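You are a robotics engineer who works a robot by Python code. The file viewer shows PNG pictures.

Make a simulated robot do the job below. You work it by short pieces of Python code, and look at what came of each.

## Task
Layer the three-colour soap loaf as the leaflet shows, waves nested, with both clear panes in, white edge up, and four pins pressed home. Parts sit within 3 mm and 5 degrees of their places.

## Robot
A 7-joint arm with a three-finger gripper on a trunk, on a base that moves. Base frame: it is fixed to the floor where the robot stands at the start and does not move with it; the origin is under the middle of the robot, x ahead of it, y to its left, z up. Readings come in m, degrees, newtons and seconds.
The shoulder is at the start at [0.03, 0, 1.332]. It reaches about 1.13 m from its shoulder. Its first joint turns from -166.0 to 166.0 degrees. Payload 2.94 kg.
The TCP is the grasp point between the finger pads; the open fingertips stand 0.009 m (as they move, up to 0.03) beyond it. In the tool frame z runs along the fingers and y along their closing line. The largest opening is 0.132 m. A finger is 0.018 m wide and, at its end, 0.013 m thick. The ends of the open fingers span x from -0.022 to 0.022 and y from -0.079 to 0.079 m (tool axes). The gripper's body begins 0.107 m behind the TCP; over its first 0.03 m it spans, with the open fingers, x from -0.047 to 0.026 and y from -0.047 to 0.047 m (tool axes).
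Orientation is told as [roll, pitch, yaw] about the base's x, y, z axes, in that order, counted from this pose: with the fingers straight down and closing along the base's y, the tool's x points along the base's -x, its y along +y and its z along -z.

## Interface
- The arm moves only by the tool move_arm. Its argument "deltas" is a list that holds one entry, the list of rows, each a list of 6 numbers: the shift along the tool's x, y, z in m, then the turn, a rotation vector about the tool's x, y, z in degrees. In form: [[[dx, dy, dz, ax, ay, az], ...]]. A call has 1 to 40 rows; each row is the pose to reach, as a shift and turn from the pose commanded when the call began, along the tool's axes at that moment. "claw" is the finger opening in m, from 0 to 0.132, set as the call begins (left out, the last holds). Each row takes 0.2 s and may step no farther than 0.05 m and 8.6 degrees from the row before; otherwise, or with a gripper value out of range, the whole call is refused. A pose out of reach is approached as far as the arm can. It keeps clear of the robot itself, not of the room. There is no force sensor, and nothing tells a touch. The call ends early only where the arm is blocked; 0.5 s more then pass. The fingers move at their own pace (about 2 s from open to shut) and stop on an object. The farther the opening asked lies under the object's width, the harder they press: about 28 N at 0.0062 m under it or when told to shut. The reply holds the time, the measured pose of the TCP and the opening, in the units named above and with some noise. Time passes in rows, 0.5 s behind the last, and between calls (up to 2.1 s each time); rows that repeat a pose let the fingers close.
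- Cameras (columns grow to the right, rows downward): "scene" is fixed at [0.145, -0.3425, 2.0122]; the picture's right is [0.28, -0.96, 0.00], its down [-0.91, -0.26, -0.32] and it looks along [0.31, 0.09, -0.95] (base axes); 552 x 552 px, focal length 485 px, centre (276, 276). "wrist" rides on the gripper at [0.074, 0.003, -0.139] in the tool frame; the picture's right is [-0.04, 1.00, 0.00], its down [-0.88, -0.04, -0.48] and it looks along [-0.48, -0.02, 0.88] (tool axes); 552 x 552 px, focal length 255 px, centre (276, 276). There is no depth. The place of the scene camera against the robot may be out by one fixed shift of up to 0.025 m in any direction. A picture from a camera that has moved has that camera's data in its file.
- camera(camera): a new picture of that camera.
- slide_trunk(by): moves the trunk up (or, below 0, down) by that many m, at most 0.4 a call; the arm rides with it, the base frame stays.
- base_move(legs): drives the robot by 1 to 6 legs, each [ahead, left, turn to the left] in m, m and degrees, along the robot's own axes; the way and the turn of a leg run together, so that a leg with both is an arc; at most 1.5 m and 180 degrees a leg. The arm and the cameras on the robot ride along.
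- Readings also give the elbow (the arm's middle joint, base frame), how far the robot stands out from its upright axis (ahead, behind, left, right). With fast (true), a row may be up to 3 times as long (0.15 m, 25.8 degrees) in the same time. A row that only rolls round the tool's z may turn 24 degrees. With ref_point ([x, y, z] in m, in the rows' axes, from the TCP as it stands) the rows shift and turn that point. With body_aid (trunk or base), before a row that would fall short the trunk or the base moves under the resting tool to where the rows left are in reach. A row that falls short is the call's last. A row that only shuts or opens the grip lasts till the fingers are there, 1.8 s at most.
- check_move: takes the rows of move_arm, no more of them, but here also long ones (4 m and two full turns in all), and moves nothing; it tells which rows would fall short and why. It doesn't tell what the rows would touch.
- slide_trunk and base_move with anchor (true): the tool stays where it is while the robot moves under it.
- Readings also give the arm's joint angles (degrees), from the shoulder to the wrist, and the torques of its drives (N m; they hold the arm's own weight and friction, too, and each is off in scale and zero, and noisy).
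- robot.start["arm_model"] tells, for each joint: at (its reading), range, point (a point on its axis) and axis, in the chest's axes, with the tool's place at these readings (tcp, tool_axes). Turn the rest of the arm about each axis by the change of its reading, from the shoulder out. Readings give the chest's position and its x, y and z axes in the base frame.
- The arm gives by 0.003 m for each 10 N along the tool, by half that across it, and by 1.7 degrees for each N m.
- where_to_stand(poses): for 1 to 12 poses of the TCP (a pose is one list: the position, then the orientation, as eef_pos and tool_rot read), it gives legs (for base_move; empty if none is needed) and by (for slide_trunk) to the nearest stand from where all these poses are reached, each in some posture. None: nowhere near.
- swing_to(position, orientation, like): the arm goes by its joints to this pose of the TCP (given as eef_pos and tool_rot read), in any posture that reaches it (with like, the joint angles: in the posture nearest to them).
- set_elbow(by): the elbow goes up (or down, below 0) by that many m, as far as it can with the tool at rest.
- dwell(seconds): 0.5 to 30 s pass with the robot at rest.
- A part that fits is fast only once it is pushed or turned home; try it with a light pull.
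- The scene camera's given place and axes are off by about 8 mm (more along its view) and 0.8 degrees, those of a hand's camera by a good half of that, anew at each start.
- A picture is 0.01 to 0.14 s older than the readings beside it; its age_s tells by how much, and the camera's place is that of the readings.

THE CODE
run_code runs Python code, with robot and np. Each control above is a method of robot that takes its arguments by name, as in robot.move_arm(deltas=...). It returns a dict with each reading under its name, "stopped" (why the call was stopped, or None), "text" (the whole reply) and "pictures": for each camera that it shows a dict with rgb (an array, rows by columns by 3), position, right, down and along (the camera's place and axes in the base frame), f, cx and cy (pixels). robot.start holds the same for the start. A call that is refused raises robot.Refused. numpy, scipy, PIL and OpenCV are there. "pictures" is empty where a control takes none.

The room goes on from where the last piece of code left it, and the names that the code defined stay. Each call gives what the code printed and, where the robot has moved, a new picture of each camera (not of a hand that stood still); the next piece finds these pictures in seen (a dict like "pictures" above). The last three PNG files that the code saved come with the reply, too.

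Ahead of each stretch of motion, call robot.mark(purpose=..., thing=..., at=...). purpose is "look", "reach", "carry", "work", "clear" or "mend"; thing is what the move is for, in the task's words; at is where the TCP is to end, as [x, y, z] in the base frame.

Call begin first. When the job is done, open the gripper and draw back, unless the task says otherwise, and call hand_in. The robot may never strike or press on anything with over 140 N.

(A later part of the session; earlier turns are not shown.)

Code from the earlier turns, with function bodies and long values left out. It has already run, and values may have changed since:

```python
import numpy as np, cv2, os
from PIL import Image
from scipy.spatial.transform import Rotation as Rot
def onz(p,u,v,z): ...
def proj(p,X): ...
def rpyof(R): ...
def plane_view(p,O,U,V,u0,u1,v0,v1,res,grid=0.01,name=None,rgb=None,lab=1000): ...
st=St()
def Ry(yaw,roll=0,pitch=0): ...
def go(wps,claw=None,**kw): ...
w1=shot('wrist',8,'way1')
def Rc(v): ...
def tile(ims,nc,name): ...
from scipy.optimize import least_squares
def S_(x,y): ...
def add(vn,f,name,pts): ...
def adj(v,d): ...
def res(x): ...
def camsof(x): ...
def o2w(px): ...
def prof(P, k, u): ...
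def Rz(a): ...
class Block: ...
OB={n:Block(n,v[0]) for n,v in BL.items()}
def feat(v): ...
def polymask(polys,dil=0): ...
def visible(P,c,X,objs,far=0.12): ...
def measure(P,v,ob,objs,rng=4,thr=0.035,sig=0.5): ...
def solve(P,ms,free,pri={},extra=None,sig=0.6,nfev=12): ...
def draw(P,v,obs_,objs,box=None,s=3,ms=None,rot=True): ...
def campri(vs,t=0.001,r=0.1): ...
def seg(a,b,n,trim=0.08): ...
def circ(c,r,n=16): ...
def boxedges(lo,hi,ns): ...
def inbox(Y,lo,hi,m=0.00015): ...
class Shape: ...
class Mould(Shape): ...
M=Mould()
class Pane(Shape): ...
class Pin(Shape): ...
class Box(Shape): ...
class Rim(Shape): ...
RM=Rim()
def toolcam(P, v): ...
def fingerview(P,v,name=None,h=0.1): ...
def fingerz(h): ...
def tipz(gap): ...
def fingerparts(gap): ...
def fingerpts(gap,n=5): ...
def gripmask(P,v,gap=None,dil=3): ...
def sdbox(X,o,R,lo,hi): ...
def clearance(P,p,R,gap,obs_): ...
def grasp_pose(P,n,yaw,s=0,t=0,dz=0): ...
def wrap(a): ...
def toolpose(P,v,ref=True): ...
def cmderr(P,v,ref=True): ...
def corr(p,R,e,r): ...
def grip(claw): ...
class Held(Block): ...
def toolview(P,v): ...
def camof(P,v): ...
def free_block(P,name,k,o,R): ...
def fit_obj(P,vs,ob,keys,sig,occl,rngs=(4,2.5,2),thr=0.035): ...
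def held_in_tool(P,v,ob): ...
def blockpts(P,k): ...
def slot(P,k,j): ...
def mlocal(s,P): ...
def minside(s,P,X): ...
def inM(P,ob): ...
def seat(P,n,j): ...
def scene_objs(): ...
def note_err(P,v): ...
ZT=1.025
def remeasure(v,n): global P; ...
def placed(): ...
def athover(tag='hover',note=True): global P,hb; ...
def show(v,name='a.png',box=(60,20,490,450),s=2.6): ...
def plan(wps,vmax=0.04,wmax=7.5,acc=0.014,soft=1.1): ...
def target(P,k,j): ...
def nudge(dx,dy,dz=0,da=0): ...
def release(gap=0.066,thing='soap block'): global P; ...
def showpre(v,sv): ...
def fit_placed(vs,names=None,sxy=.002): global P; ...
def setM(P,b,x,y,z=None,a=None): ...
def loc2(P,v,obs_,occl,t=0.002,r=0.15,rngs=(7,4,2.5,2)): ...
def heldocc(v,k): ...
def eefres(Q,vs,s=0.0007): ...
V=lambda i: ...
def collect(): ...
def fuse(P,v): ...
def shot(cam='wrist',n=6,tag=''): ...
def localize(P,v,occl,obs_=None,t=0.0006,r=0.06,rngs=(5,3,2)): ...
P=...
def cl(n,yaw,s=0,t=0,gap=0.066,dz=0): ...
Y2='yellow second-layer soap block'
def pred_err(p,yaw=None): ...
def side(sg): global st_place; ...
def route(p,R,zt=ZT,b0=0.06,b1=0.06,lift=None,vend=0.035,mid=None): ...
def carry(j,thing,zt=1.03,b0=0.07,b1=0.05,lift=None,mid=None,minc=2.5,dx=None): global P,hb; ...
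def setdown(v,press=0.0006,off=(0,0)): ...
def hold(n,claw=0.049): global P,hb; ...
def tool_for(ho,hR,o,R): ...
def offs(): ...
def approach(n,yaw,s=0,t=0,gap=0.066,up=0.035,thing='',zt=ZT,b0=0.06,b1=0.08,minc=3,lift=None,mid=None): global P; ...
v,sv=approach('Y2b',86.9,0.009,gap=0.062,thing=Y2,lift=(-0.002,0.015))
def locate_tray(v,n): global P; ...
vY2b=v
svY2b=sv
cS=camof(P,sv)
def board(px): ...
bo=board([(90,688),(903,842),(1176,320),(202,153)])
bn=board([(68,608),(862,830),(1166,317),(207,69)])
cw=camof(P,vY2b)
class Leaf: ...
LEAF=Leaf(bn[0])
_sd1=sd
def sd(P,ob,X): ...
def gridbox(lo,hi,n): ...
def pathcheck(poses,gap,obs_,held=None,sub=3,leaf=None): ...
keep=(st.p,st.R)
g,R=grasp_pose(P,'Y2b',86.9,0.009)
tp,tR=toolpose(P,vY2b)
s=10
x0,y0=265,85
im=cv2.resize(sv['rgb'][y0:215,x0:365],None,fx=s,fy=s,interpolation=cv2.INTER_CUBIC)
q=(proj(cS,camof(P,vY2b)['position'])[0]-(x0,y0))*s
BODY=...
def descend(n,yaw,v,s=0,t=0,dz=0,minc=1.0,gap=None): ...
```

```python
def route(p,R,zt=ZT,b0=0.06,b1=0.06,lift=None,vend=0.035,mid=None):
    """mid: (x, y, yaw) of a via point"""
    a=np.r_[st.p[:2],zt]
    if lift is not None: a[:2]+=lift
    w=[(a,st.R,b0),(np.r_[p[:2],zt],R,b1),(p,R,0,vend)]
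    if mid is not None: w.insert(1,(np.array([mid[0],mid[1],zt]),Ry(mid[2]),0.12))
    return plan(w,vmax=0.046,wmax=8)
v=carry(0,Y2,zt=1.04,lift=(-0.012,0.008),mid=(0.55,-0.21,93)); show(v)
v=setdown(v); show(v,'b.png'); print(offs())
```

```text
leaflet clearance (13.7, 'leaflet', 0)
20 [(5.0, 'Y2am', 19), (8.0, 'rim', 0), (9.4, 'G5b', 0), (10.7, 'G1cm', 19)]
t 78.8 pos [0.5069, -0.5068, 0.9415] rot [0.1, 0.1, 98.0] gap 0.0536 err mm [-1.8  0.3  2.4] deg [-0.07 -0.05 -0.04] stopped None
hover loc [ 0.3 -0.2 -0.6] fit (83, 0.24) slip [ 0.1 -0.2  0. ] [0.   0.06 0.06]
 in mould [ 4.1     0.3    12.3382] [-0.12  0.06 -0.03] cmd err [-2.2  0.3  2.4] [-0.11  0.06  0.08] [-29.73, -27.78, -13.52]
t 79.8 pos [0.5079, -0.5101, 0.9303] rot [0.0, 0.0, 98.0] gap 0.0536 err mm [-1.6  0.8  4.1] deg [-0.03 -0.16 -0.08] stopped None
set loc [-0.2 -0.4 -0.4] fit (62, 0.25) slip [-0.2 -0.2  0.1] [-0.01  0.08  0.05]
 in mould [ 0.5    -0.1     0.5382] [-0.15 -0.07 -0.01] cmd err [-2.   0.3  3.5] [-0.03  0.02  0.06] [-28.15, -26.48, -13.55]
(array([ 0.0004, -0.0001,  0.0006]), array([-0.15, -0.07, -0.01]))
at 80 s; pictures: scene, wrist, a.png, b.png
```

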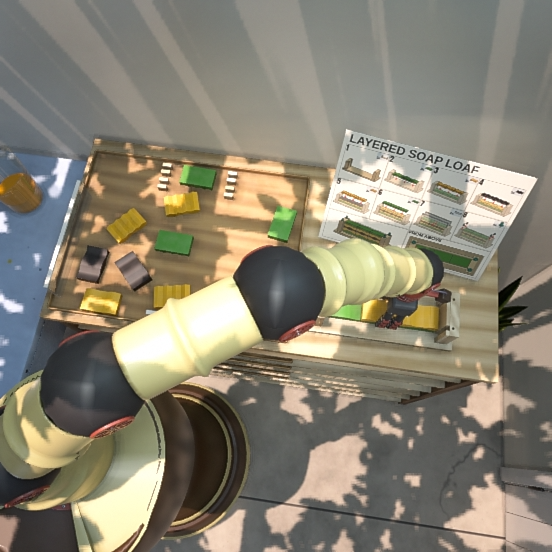

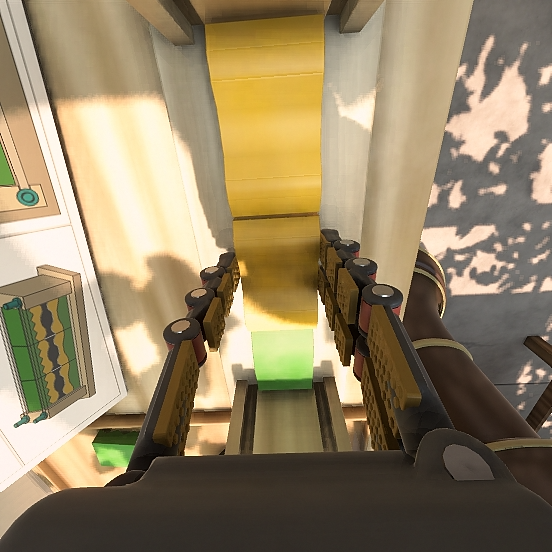

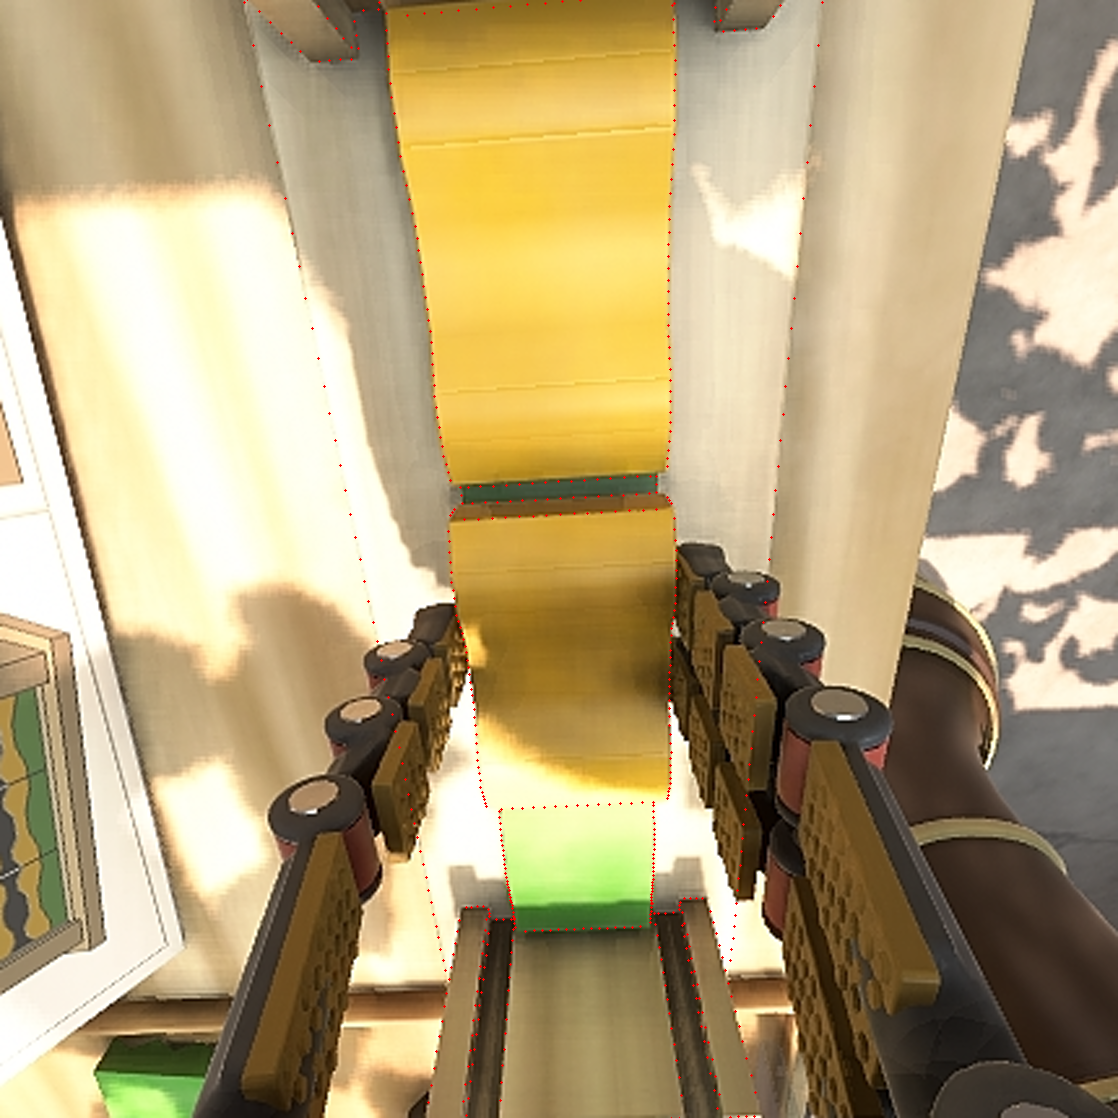

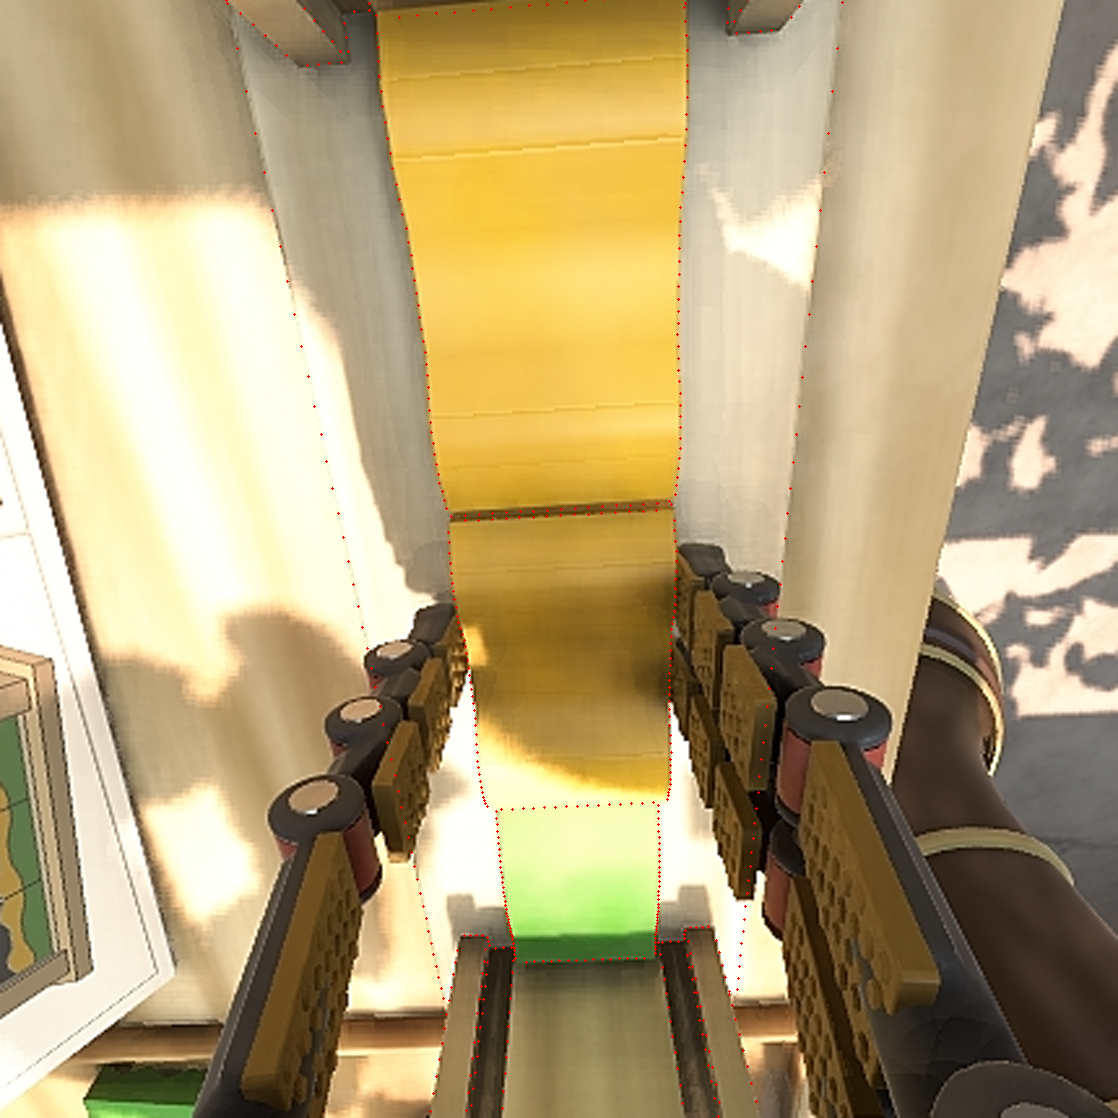

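```python
release(thing=Y2)
v,sv=approach('Y2c',97.1,0,gap=0.062,thing=Y2,up=0.038)
locate_tray(v,'Y2c'); showpre(v,sv)
def leafmoved(sv):
    a=cv2.cvtColor(svY2b['rgb'],cv2.COLOR_RGB2GRAY)[165:265,440:530].astype(np.float32); b=cv2.cvtColor(sv['rgb'],cv2.COLOR_RGB2GRAY)[165:265,440:530].astype(np.float32)
    c=cv2.cvtColor(svY2b['rgb'],cv2.COLOR_RGB2GRAY)[128:240,335:420].astype(np.float32); d=cv2.cvtColor(sv['rgb'],cv2.COLOR_RGB2GRAY)[128:240,335:420].astype(np.float32)
    return np.round(cv2.phaseCorrelate(a,b)[0],2),np.round(cv2.phaseCorrelate(c,d)[0],2)
print(leafmoved(sv)); print(st.last['text'])
```

```text
t 80.8 pos [0.5075, -0.5109, 0.928] rot [0.2, 0.0, 98.1] gap 0.0655 err mm [-2.   0.   1.8] deg [-0.06  0.04  0.02] stopped None
released Y2b loc [ 0.3 -0.4 -0.5] (109, 0.26) [ 0.4    -0.      0.3382] [ 0.    0.   -0.09] cmd err [-1.7  0.5  1.9]
leaflet clearance (118.0, 'leaflet', 0)
23 [(5.6, 'Y2bm', 0), (6.4, 'G1cm', 0), (14.5, 'Y2am', 0), (17.9, 'G1bm', 0)]
t 86.2 pos [0.344, 0.1654, 0.9362] rot [0.1, 0.1, 96.9] gap 0.0622 err mm [-1.7  0.1 -1.2] deg [-0.32  0.06 -0.1 ] stopped None
loc [-0.7 -0.4  0.4]
Y2c shift mm [-0.  -0.1] deg -0.04 fit (123, 0.29) cmd err [-2.9  0.2  0.1] [-0.29  0.19 -0.06]
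(array([-0.01,  0.01]), array([ 0., -0.]))
t: 86.2
eef_pos: [0.344, 0.1654, 0.9362]
tool_rot: [0.1, 0.1, 96.9]
finger_gap: 0.0622
joint angles: [-27.8, 12.8, 50.8, 110.8, -0.5, 5.4, -68.7]
joint torques: [-0.9, -16.87, -19.05, -3.94, -0.03, 0.22, 0.03]
elbow: [0.2663, 0.1256, 1.6156]
joints allow a turn about the tool's z of: [360.0, -260.0]
trunk travel left (down, up): [-0.395, 0.145]
robot x, y, heading: [-0.0022, 0.0044, -0.0]
stands out: [0.402, 0.27, 0.278, 0.27]
chest position: [0.0041, 0.0036, 1.3334]
chest axes: [[1.0, 0.0, -0.0034], [0.0, 1.0, -0.0024], [0.0034, 0.0024, 1.0]]
at 86 s; pictures: scene, wrist, a.png, b.png
```

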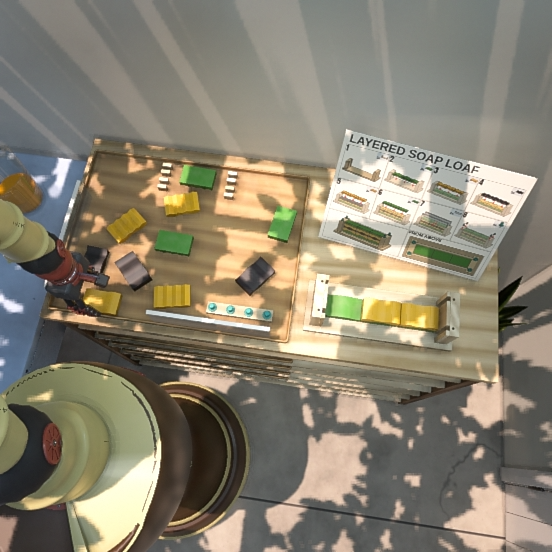

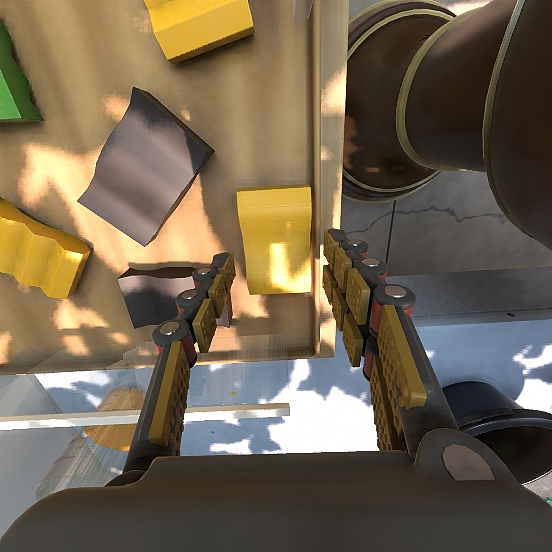

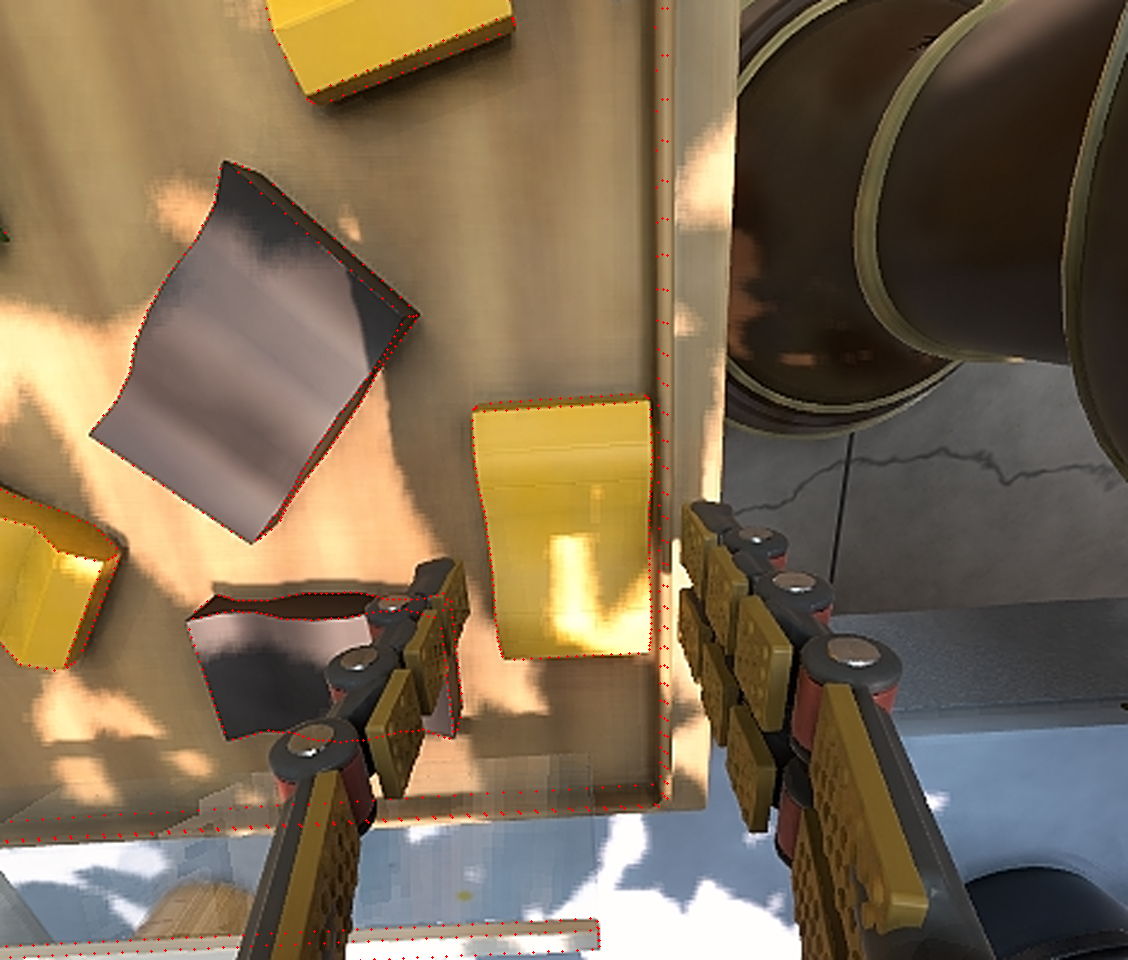

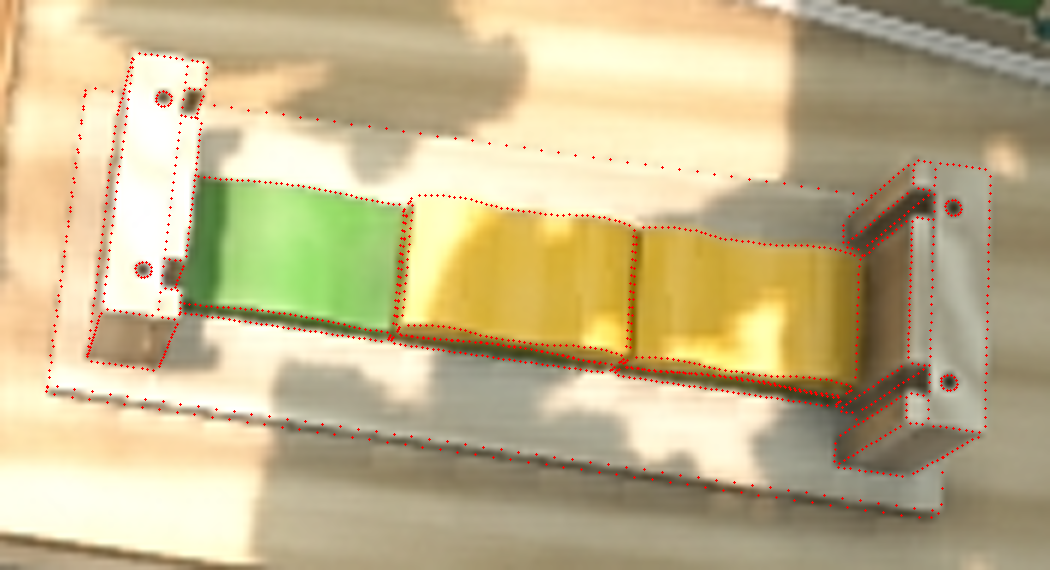

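```python
vY2c=v
o,R=RM.frame(P)
# strips along the front rim (local +y) on the wall plane and on a level plane
def strip(vv,side_,xr,kind):
    c=camof(P,vv); c['rgb']=vv['rgb']; w=side_*P['Rw']
    if kind=='wall': return plane_view(c,o+R[:,1]*w,R[:,0],[0,0,-1],xr[0],xr[1],-0.025,0.012,0.00012,grid=0.005)
    return plane_view(c,o+R[:,1]*w+[0,0,0.009],R[:,0],R[:,1]*side_,xr[0],xr[1],-0.018,0.019,0.00012,grid=0.005)
tile([strip(V(14),1,(-0.06,0.0),'wall'),strip(V(14),1,(0.03,0.09),'wall'),strip(V(6),-1,(0.16,0.22),'wall'),strip(V(29),-1,(0.16,0.22),'wall'),strip(vY2c,1,(0.04,0.10),'top'),strip(vY2c,1,(0.10,0.16),'top'),strip(vY2b,-1,(-0.3,-0.24),'top'),strip(V(37),-1,(-0.3,-0.24),'top')],2,'a.png')
```

```text
at 86 s; pictures: a.png
```

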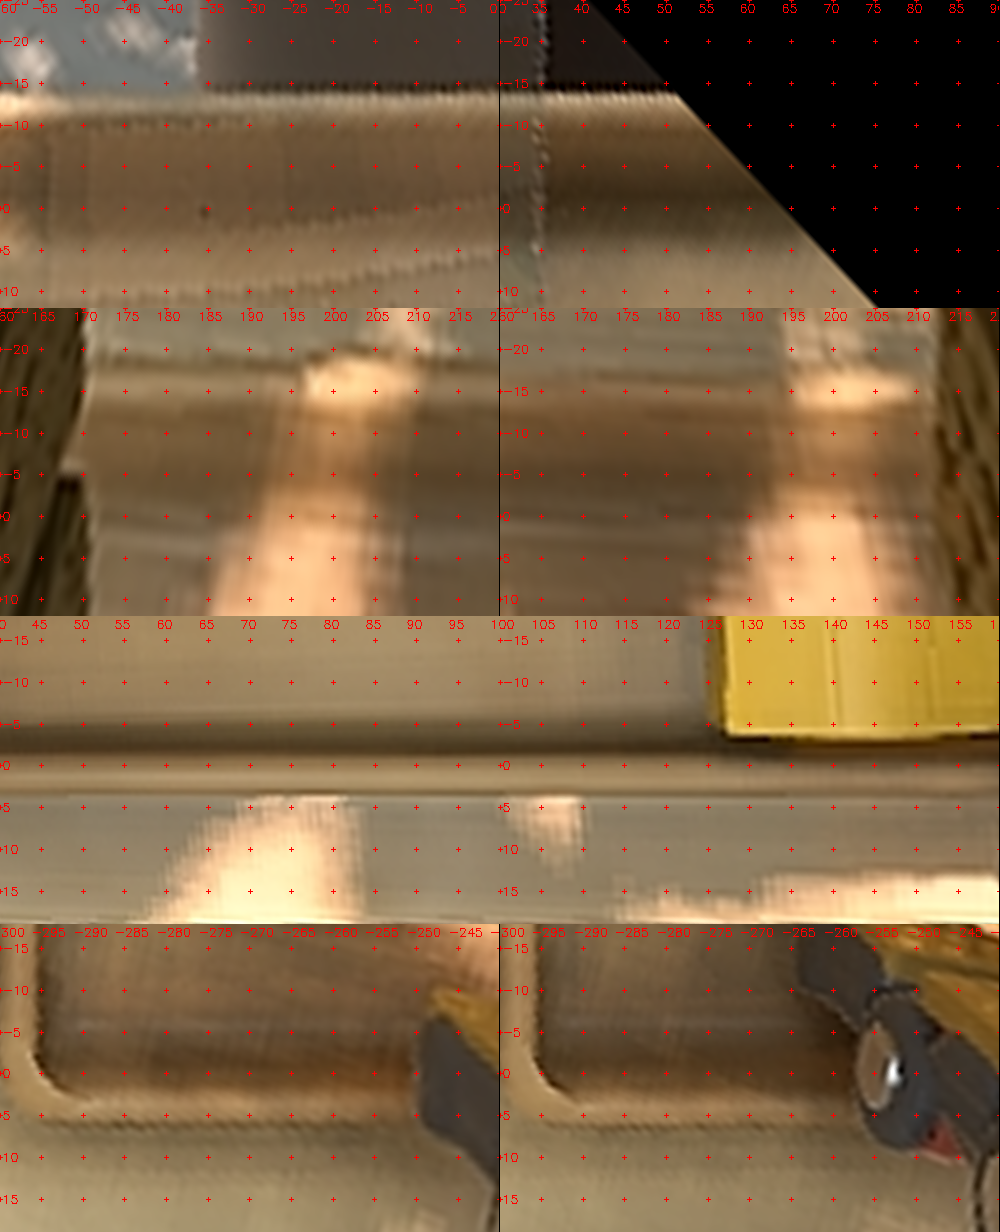

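```python
P['Rt']=0.0045
def slide_off(n,yaw,v,tdir,dist,dz,s=0,thing=''):
    """tips above the rim; push the block along tool y by dist (tdir = +1 or -1)"""
    a=np.degrees(P[n+'a']); yaw=a+180*round((yaw-a)/180)
    g,R=grasp_pose(P,n,yaw,s,0,dz); e0,r0=cmderr(P,v); e1,r1=pred_err(g); e=0.6*e0+0.4*e1; e[2]-=0.0005
    g2=g+R[:,1]*tdir*(dist+(st.claw-P['W'])/2)
    ob=[o for o in scene_objs() if o is not OB[n]]
    print(clearance(P,g,R,st.claw,ob),clearance(P,g2,R,st.claw,ob))
    Rk=Rz(np.radians(wrap(yaw-np.degrees(r0[2])-rpyof(st.R)[2])))@st.R
    robot.mark(purpose='work',thing=thing,at=[float(x) for x in g2])
    go([(g-e+[0,0,0.02],Rk,0.008),(g-e,Rk,0.002,0.012),(g2-e,Rk,0,0.007)])
    print('off target mm',np.round((np.array(st.last['eef_pos'])-g2)*1000,1))
    P[n+'x']+=R[0,1]*tdir*dist; P[n+'y']+=R[1,1]*tdir*dist
    v=shot('wrist',6,'slid '+n); v['mask']=gripmask(P,v,None,2); locate_tray(v,n); return v
v=slide_off('Y2c',97.1,vY2c,-1,0.013,0.008,thing=Y2)
Image.fromarray(draw(P,v,scene_objs(),scene_objs(),(130,130,410,400),4,rot=False)).save('a.png')
print(cl('Y2c',np.degrees(P['Y2ca']),0,-0.002,0.062))
```

```text
[(2.2, 'rim'), (13.9, 'D3a'), (39.5, 'D3b')] [(5.4, 'rim'), (12.9, 'D3a'), (29.5, 'D3b')]
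t 88.0 pos [0.3613, 0.168, 0.9078] rot [0.0, 0.1, 97.5] gap 0.0622 err mm [-2.5  0.8 -1.1] deg [-0.31 -0.04  0.29] stopped None
off target mm [ 0.2  0.6 -0.8]
loc [ 0.3 -0.7 -0.1]
Y2c shift mm [0.3 0.5] deg 0.08 fit (101, 0.24) cmd err [-2.6 -0.4 -0. ] [-0.37  0.17  0.07]
[(2.0, 'Y2c'), (3.3, 'rim'), (12.4, 'D3a')]
at 88 s; pictures: scene, wrist, a.png
```

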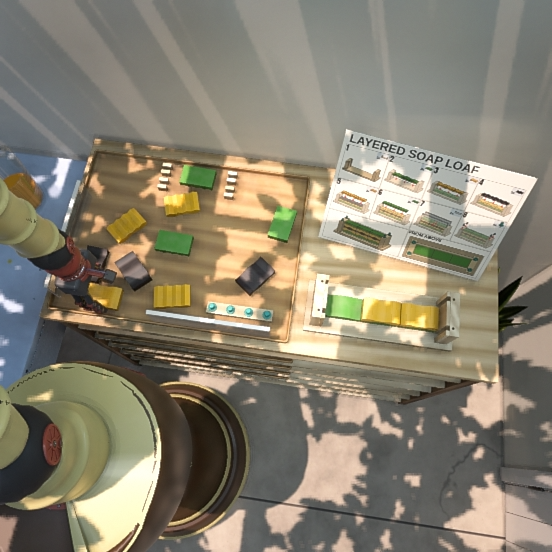

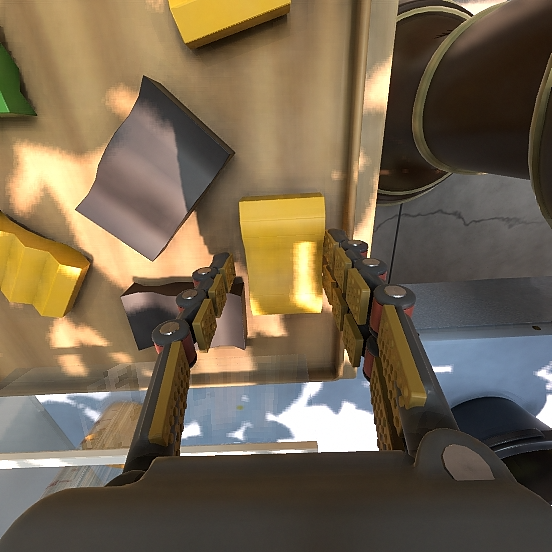

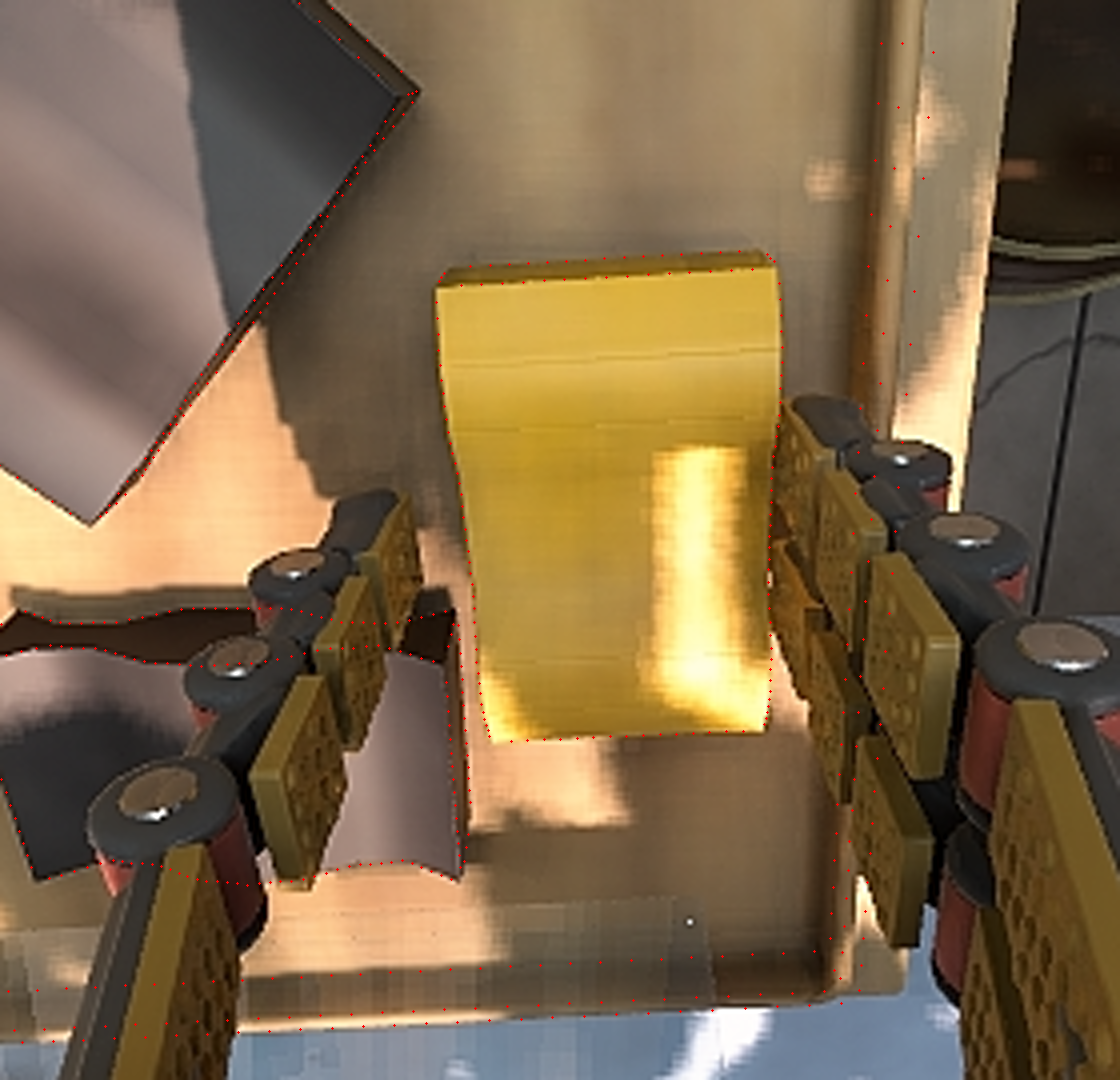

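```python
print('to dark block',sd(P,OB['D3a'],OB['Y2c'].geom(P)[0]).min())
def sink(n,v,t,s=0,dz=0):
    a=np.degrees(P[n+'a']); yaw=a+180*round((rpyof(st.R)[2]-a)/180)
    g,R=grasp_pose(P,n,yaw,s,t,dz); e,r=cmderr(P,v)
    robot.mark(purpose='reach',thing=st.thing,at=[float(x) for x in g])
    go([(g-e,st.R,0,0.006)]); print('off target mm',np.round((np.array(st.last['eef_pos'])-g)*1000,1))
    assert abs(st.last['eef_pos'][2]-g[2])<0.003
st.thing=Y2
sink('Y2c',v,-0.002)
vh=hold('Y2c')
v=carry(1,Y2,zt=1.04,lift=(0.0,-0.004),mid=(0.44,-0.05,97.5)); show(v)
```

```text
to dark block 0.0059526285585985335
t 88.8 pos [0.3614, 0.1686, 0.9013] rot [0.0, 0.1, 97.5] gap 0.0622 err mm [-0.6  0.5  0.7] deg [-0.31 -0.04  0.29] stopped None
off target mm [2.  0.9 0.7]
t 90.4 pos [0.3613, 0.1688, 0.901] rot [0.1, 0.3, 97.3] gap 0.0536 err mm [-0.7  0.7  0.4] deg [-0.52  0.04  0.09] stopped None
held (83, 0.25) [ 0.5 -0.6 35.2] [ 0.03  0.   -0.08] moved [ 3.1 -0.1  0.2] err [-1.9 -0.2  0.3]
leaflet clearance (144.9, 'leaflet', 21)
22 [(3.1, 'D3a', 0), (4.5, 'mould', 17), (7.5, 'Y2bm', 21), (7.5, 'rim', 0)]
t 95.9 pos [0.494, -0.4131, 0.9521] rot [0.3, 0.4, 98.0] gap 0.0536 err mm [-1.8  0.7  1.3] deg [-0.15 -0.03 -0.16] stopped None
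hover loc [-0.6 -0.6 -0.8] fit (83, 0.25) slip [ 0.1 -0.  -0.1] [ 0.    0.02 -0.17]
 in mould [87.2     0.6    23.7382] [-0.01  0.07 -0.08] cmd err [-2.6  0.6  1.2] [-0.14  0.14 -0.18] [-26.3, -26.54, -12.73]
at 96 s; pictures: scene, wrist, a.png
```

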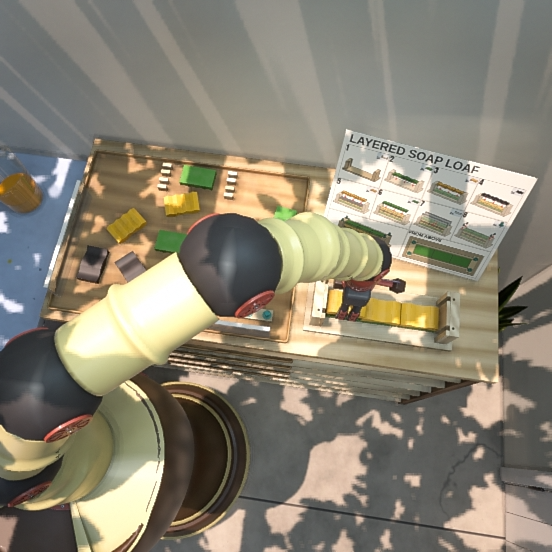

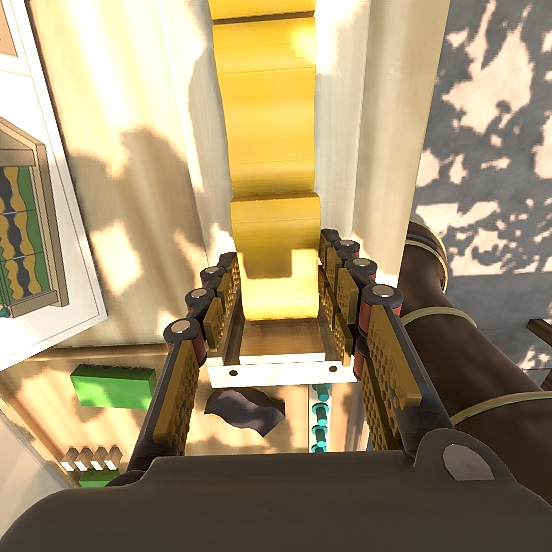

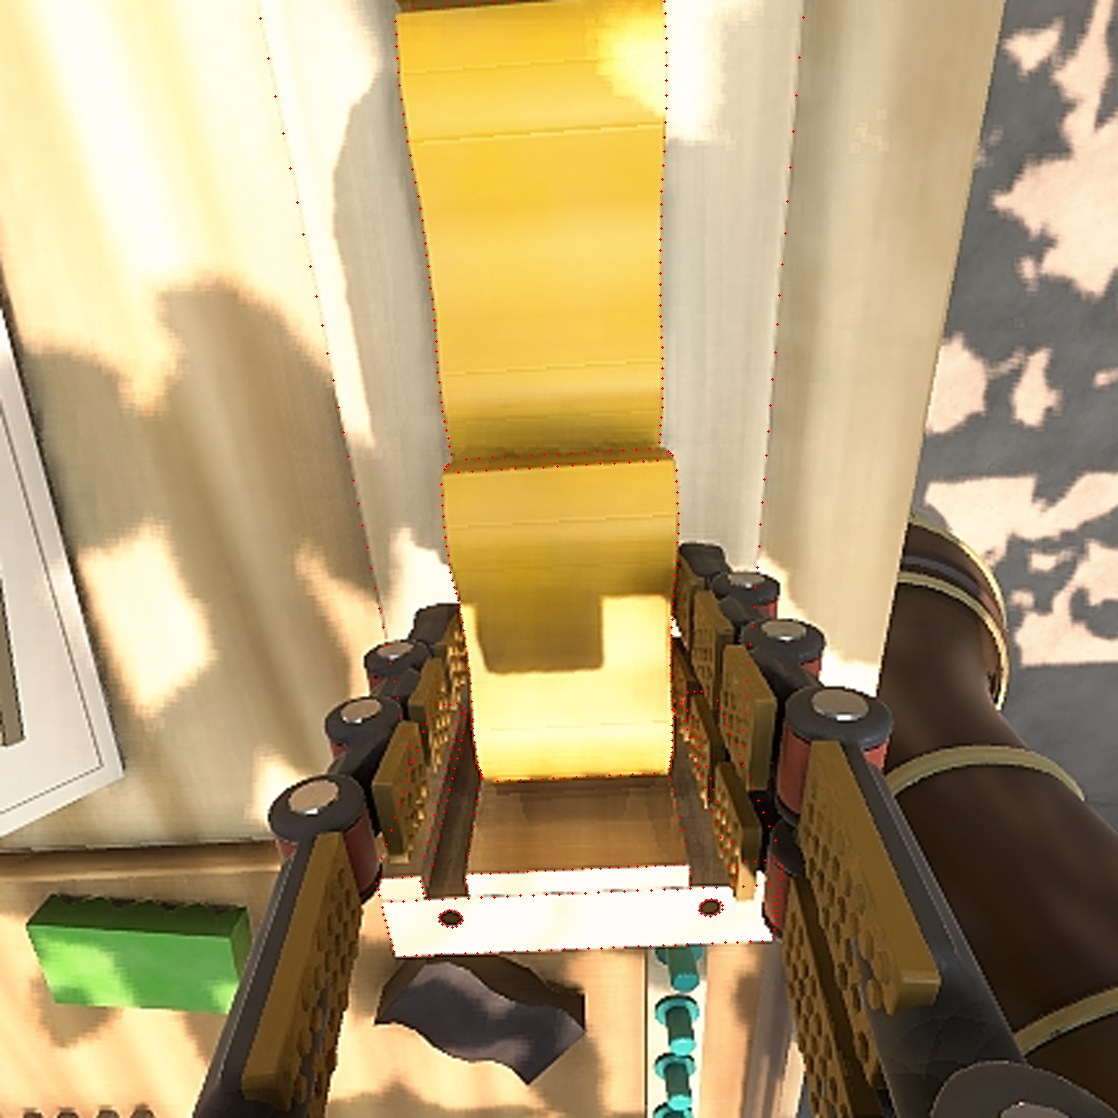

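```python
def gapoff():
    """lengthwise offset that centres the last block of a row in its gap"""
    k=OB[st.held].k; nb=[b for b in placed() if b.k==k and b.j==0][0]; x=inM(P,nb)[0][0]/1000
    c=(x+st.j*(P['L']/2+P['Mi']))/2; o,R=target(P,k,st.j); t=(R.T@(o-M.frame(P)[0]))[0]
    return float(np.clip(c-t,-0.001,0.001))
print(gapoff())
v=setdown(v,off=(gapoff(),0)); show(v); print(offs())
```

```text
0.0004736034411182838
t 97.1 pos [0.4939, -0.4106, 0.9283] rot [0.3, 0.4, 98.0] gap 0.0536 err mm [-1.8 -0.3  2. ] deg [-0.28  0.05 -0.17] stopped None
set loc [ 0.1 -0.2 -0.1] fit (67, 0.22) slip [-0.  -0.1 -0.1] [ 0.    0.05 -0.21]
 in mould [90.1    -0.2     0.8382] [-0.02  0.07 -0.04] cmd err [-2.1 -0.   2.8] [-0.24  0.21 -0.19] [-25.15, -24.19, -10.82]
(array([-0.0001, -0.0002,  0.0008]), array([-0.02,  0.07, -0.04]))
at 97 s; pictures: scene, wrist, a.png
```

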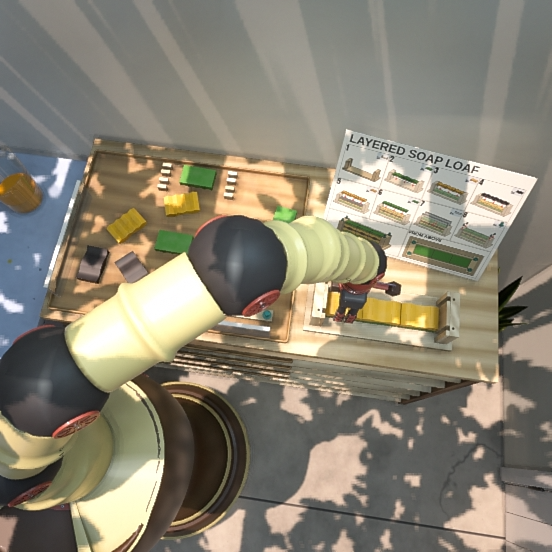

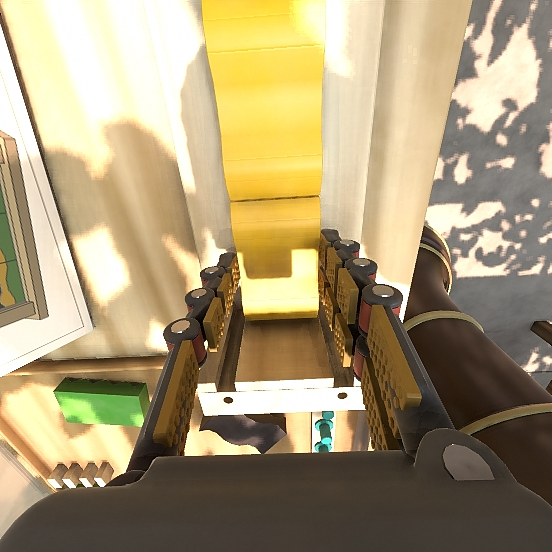

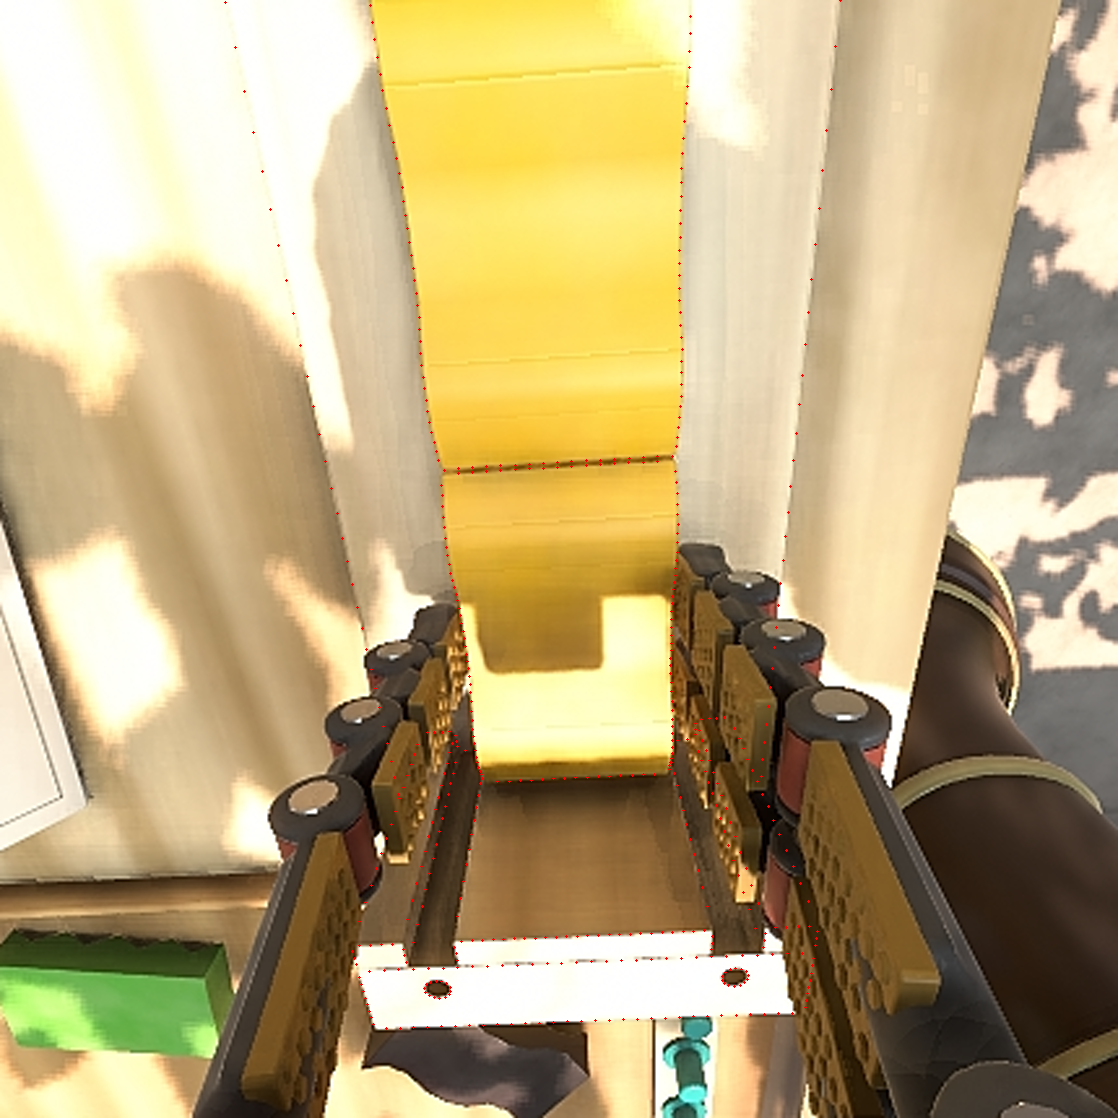

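```python
release(thing=Y2)
class Asym(Block):
    def local(s,P):
        E,T=Block.local(s,P); E=E.copy(); u=2*E[:,0]/P['L']; n=len(E); top=np.arange(n)<108; bot=(np.arange(n)>=108)&(np.arange(n)<216)
        for i in range(1,5): E[:,2]+=np.sin(np.pi*i*u)*(top*P.get('at%d'%i,0)+bot*P.get('ab%d'%i,0))
        return E,T
tvs=[x for x in st.views if x['cam']=='wrist' and x['tag'][:3] in('way','pre','hel','dow','sli') and 'mask' in x]
for n in('D3a','D3b','D3c','Y4a','Y4b','Y4c','G5a','G5b','G5c'):
    b=Asym(n,OB[n].k); oc=[o for o in OB.values() if o.mode=='tray']
    ms=[m for x in tvs for m in [measure(P,x,b,oc,2.5)] if m]
    ks_=['a%s%d'%(a,i) for a in 'tb' for i in range(1,5)]
    Q=solve(P,ms,ks_+[n+k for k in 'xya'],{k:(0,0.003) for k in ks_},nfev=5)
    print(n,sum(len(m['ii']) for m in ms),np.round([Q[k]*1000 for k in ks_],1))
D3='dark third-layer soap block'
side(1)
v,sv=approach('D3c',-29.4,0,gap=0.066,thing=D3,b0=0.07,b1=0.1)
locate_tray(v,'D3c'); showpre(v,sv); print(leafmoved(sv))
```

```text
t 98.1 pos [0.4928, -0.4114, 0.9282] rot [0.4, 0.2, 98.0] gap 0.0657 err mm [-2.9 -1.1  1.9] deg [-0.1   0.17 -0.17] stopped None
released Y2c loc [ 0.1  0.  -0.6] (110, 0.3) [90.6     0.      0.6382] [ 0.    0.   -0.02] cmd err [-2.6 -0.2  1.8]
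D3a 519 [ 0.1  0.  -0.  -0.  -0.1  0.  -0.1 -0. ]
D3b 895 [-0.   0.  -0.   0.   0.2 -0.1 -0.1  0. ]
D3c 587 [ 0.1 -0.   0.  -0.  -0.1  0.1 -0.1  0.1]
Y4a 965 [ 0.1 -0.   0.  -0.   0.3 -0.2 -0.2  0. ]
Y4b 874 [ 0.   0.1 -0.1  0.  -0.  -0.2 -0.   0.1]
Y4c 721 [-0.1  0.  -0.   0.1 -0.2 -0.1  0.4  0.1]
G5a 1185 [-0.   0.  -0.  -0.  -0.1  0.1 -0.  -0.1]
G5b 1002 [ 0.  -0.   0.  -0.  -0.2  0.  -0.1 -0.1]
G5c 809 [ 0.  -0.  -0.  -0.   0.4 -0.1  0.3 -0.1]
leaflet clearance (132.6, 'leaflet', 0)
24 [(5.6, 'Y2cm', 0), (5.8, 'G1am', 0), (18.4, 'mould', 3), (20.6, 'D3c', 23)]
t 103.3 pos [0.516, -0.1793, 0.9353] rot [-0.1, 0.1, -29.3] gap 0.0657 err mm [-1.5  1.1  1.8] deg [-0.19  0.09  0.1 ] stopped None
loc [-0.2  0.3 -0.4]
D3c shift mm [ 0.1 -0.2] deg 0.17 fit (123, 0.23) cmd err [-1.2  1.4  1.6] [-0.01 -0.09  0.15]
(array([-0.  ,  0.01]), array([-0.,  0.]))
at 103 s; pictures: scene, wrist, a.png, b.png
```

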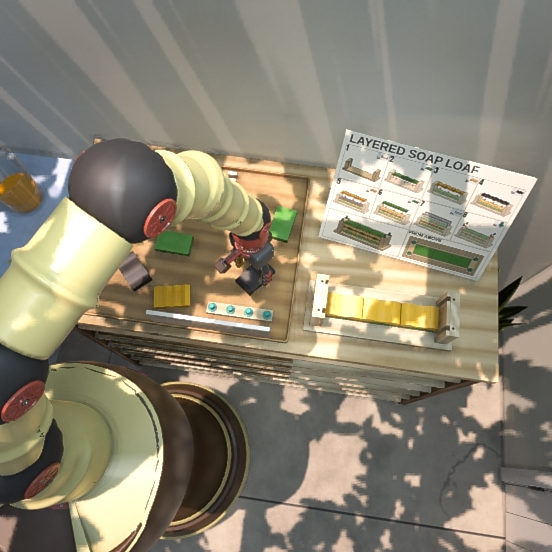

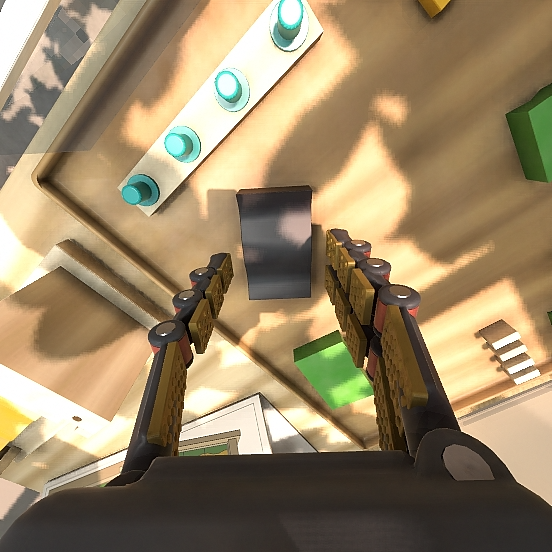

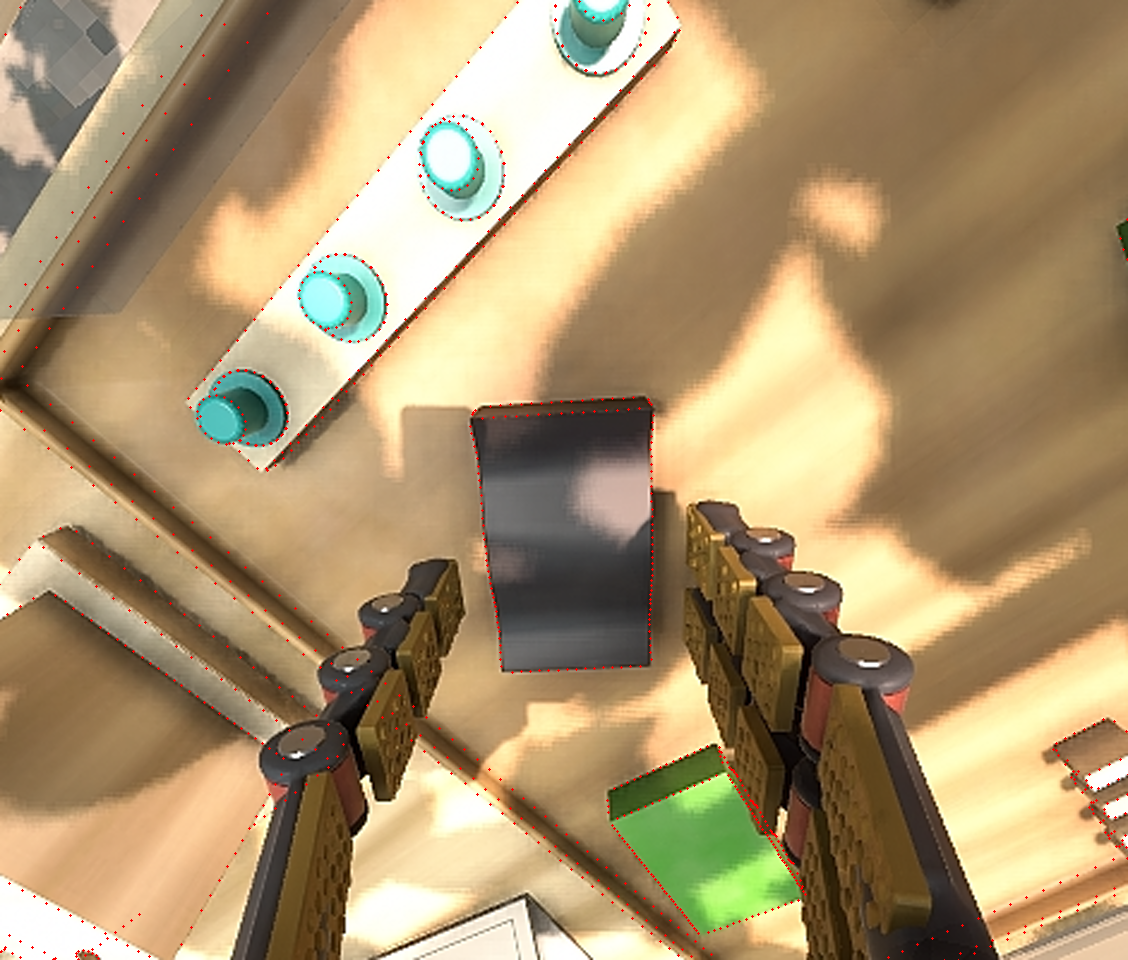

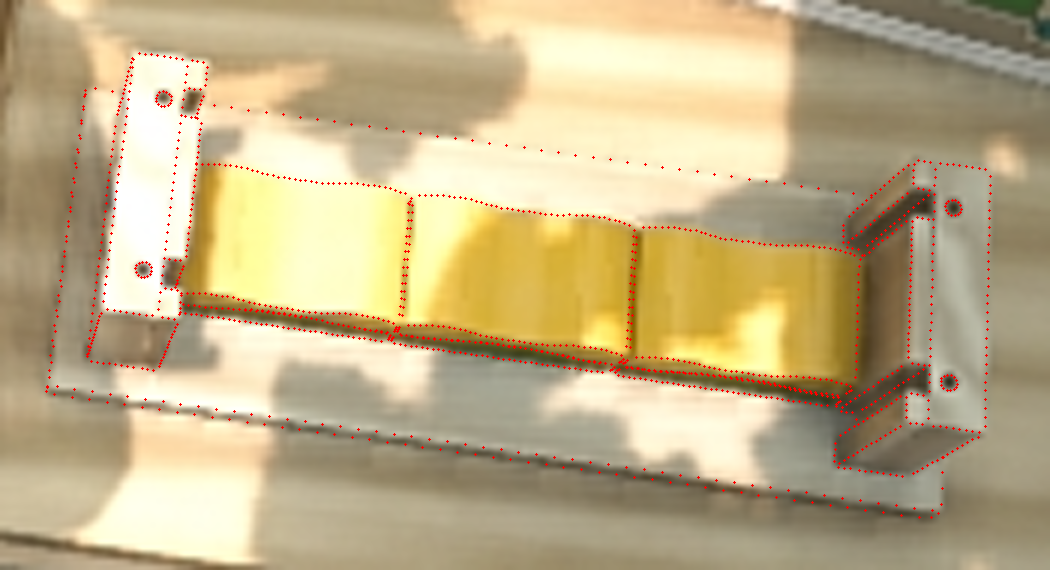

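```python
def target(P,k,j):
    o,R=slot(P,k,j)
    below=[b for b in placed() if b.k==k-1 and b.j==j]
    if below:
        d=R.T@(below[0].frame(P)[0]-o); o=o+R[:,0]*np.clip(d[0],-0.0012,0.0012)*0.6+R[:,2]*(d[2]+P['T%d'%(k-1)])
    return o,R
def fetch_and_set(n,yaw,v,j,thing,s=0,t=0,**kw):
    descend(n,yaw,v,s,t); hold(n)
    v=carry(j,thing,zt=1.04,**kw); show(v)
    a,r=offs(); assert abs(a[1])<0.003 and np.abs(r).max()<2,(a,r)
    v=setdown(v,off=(gapoff() if st.last_in_row else 0,0)); show(v,'b.png'); print('OFF',np.round(offs()[0]*1000,1),offs()[1])
    return v
v=fetch_and_set('D3c',-29.4,v,1,D3)
```

```text
[(6.0, 'D3c'), (44.9, 'H'), (48.6, 'N3')]
t 104.5 pos [0.5154, -0.1812, 0.9005] rot [-0.1, 0.1, -29.3] gap 0.0657 err mm [-1.7  0.2  1.2] deg [-0.09  0.05  0.03] stopped None
off target mm [-0.5 -0.9  0.3]
t 106.3 pos [0.5153, -0.1812, 0.9008] rot [-0.2, 0.0, -29.3] gap 0.0534 err mm [-1.8  0.2  1.5] deg [-0.23  0.01  0.03] stopped None
held (83, 0.23) [-0.3 -0.6 35.7] [-0.04 -0.06 -0.13] moved [-0.2 -0.4  0.1] err [-1.5  1.4  2.1]
leaflet clearance (143.5, 'leaflet', 15)
16 [(6.0, 'mould', 11), (9.3, 'Y2cm', 15), (10.2, 'Y2bm', 15), (21.8, 'G1am', 15)]
t 109.9 pos [0.4948, -0.4165, 0.9571] rot [-0.1, 0.0, -81.9] gap 0.0534 err mm [-1.6 -0.8  2.7] deg [-0.17 -0.04  0.02] stopped None
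hover loc [-1.   0.4 -0.4] fit (69, 0.27) slip [-0.1  0.   0.2] [-0.01  0.01  0.02]
 in mould [84.9     0.5    12.6165] [ 0.07  0.07 -0.01] cmd err [-1.8 -0.   2.7] [-0.15 -0.1   0.06] [-26.6, -27.19, -13.09]
t 110.7 pos [0.4948, -0.411, 0.9465] rot [-0.1, 0.0, -81.9] gap 0.0534 err mm [-1.2 -0.7  4.7] deg [-0.2  -0.01  0.  ] stopped None
set loc [ 0.1 -0.1  0.3] fit (46, 0.21) slip [-0.   0.   0.1] [0.   0.   0.03]
 in mould [90.     -1.3     1.8165] [0.03 0.12 0.01] cmd err [-0.4 -0.2  4.2] [-0.22 -0.13  0.07] [-24.65, -24.34, -11.48]
OFF [-0.5 -1.3  1.1] [0.03 0.12 0.01]
at 111 s; pictures: scene, wrist, a.png, b.png
```

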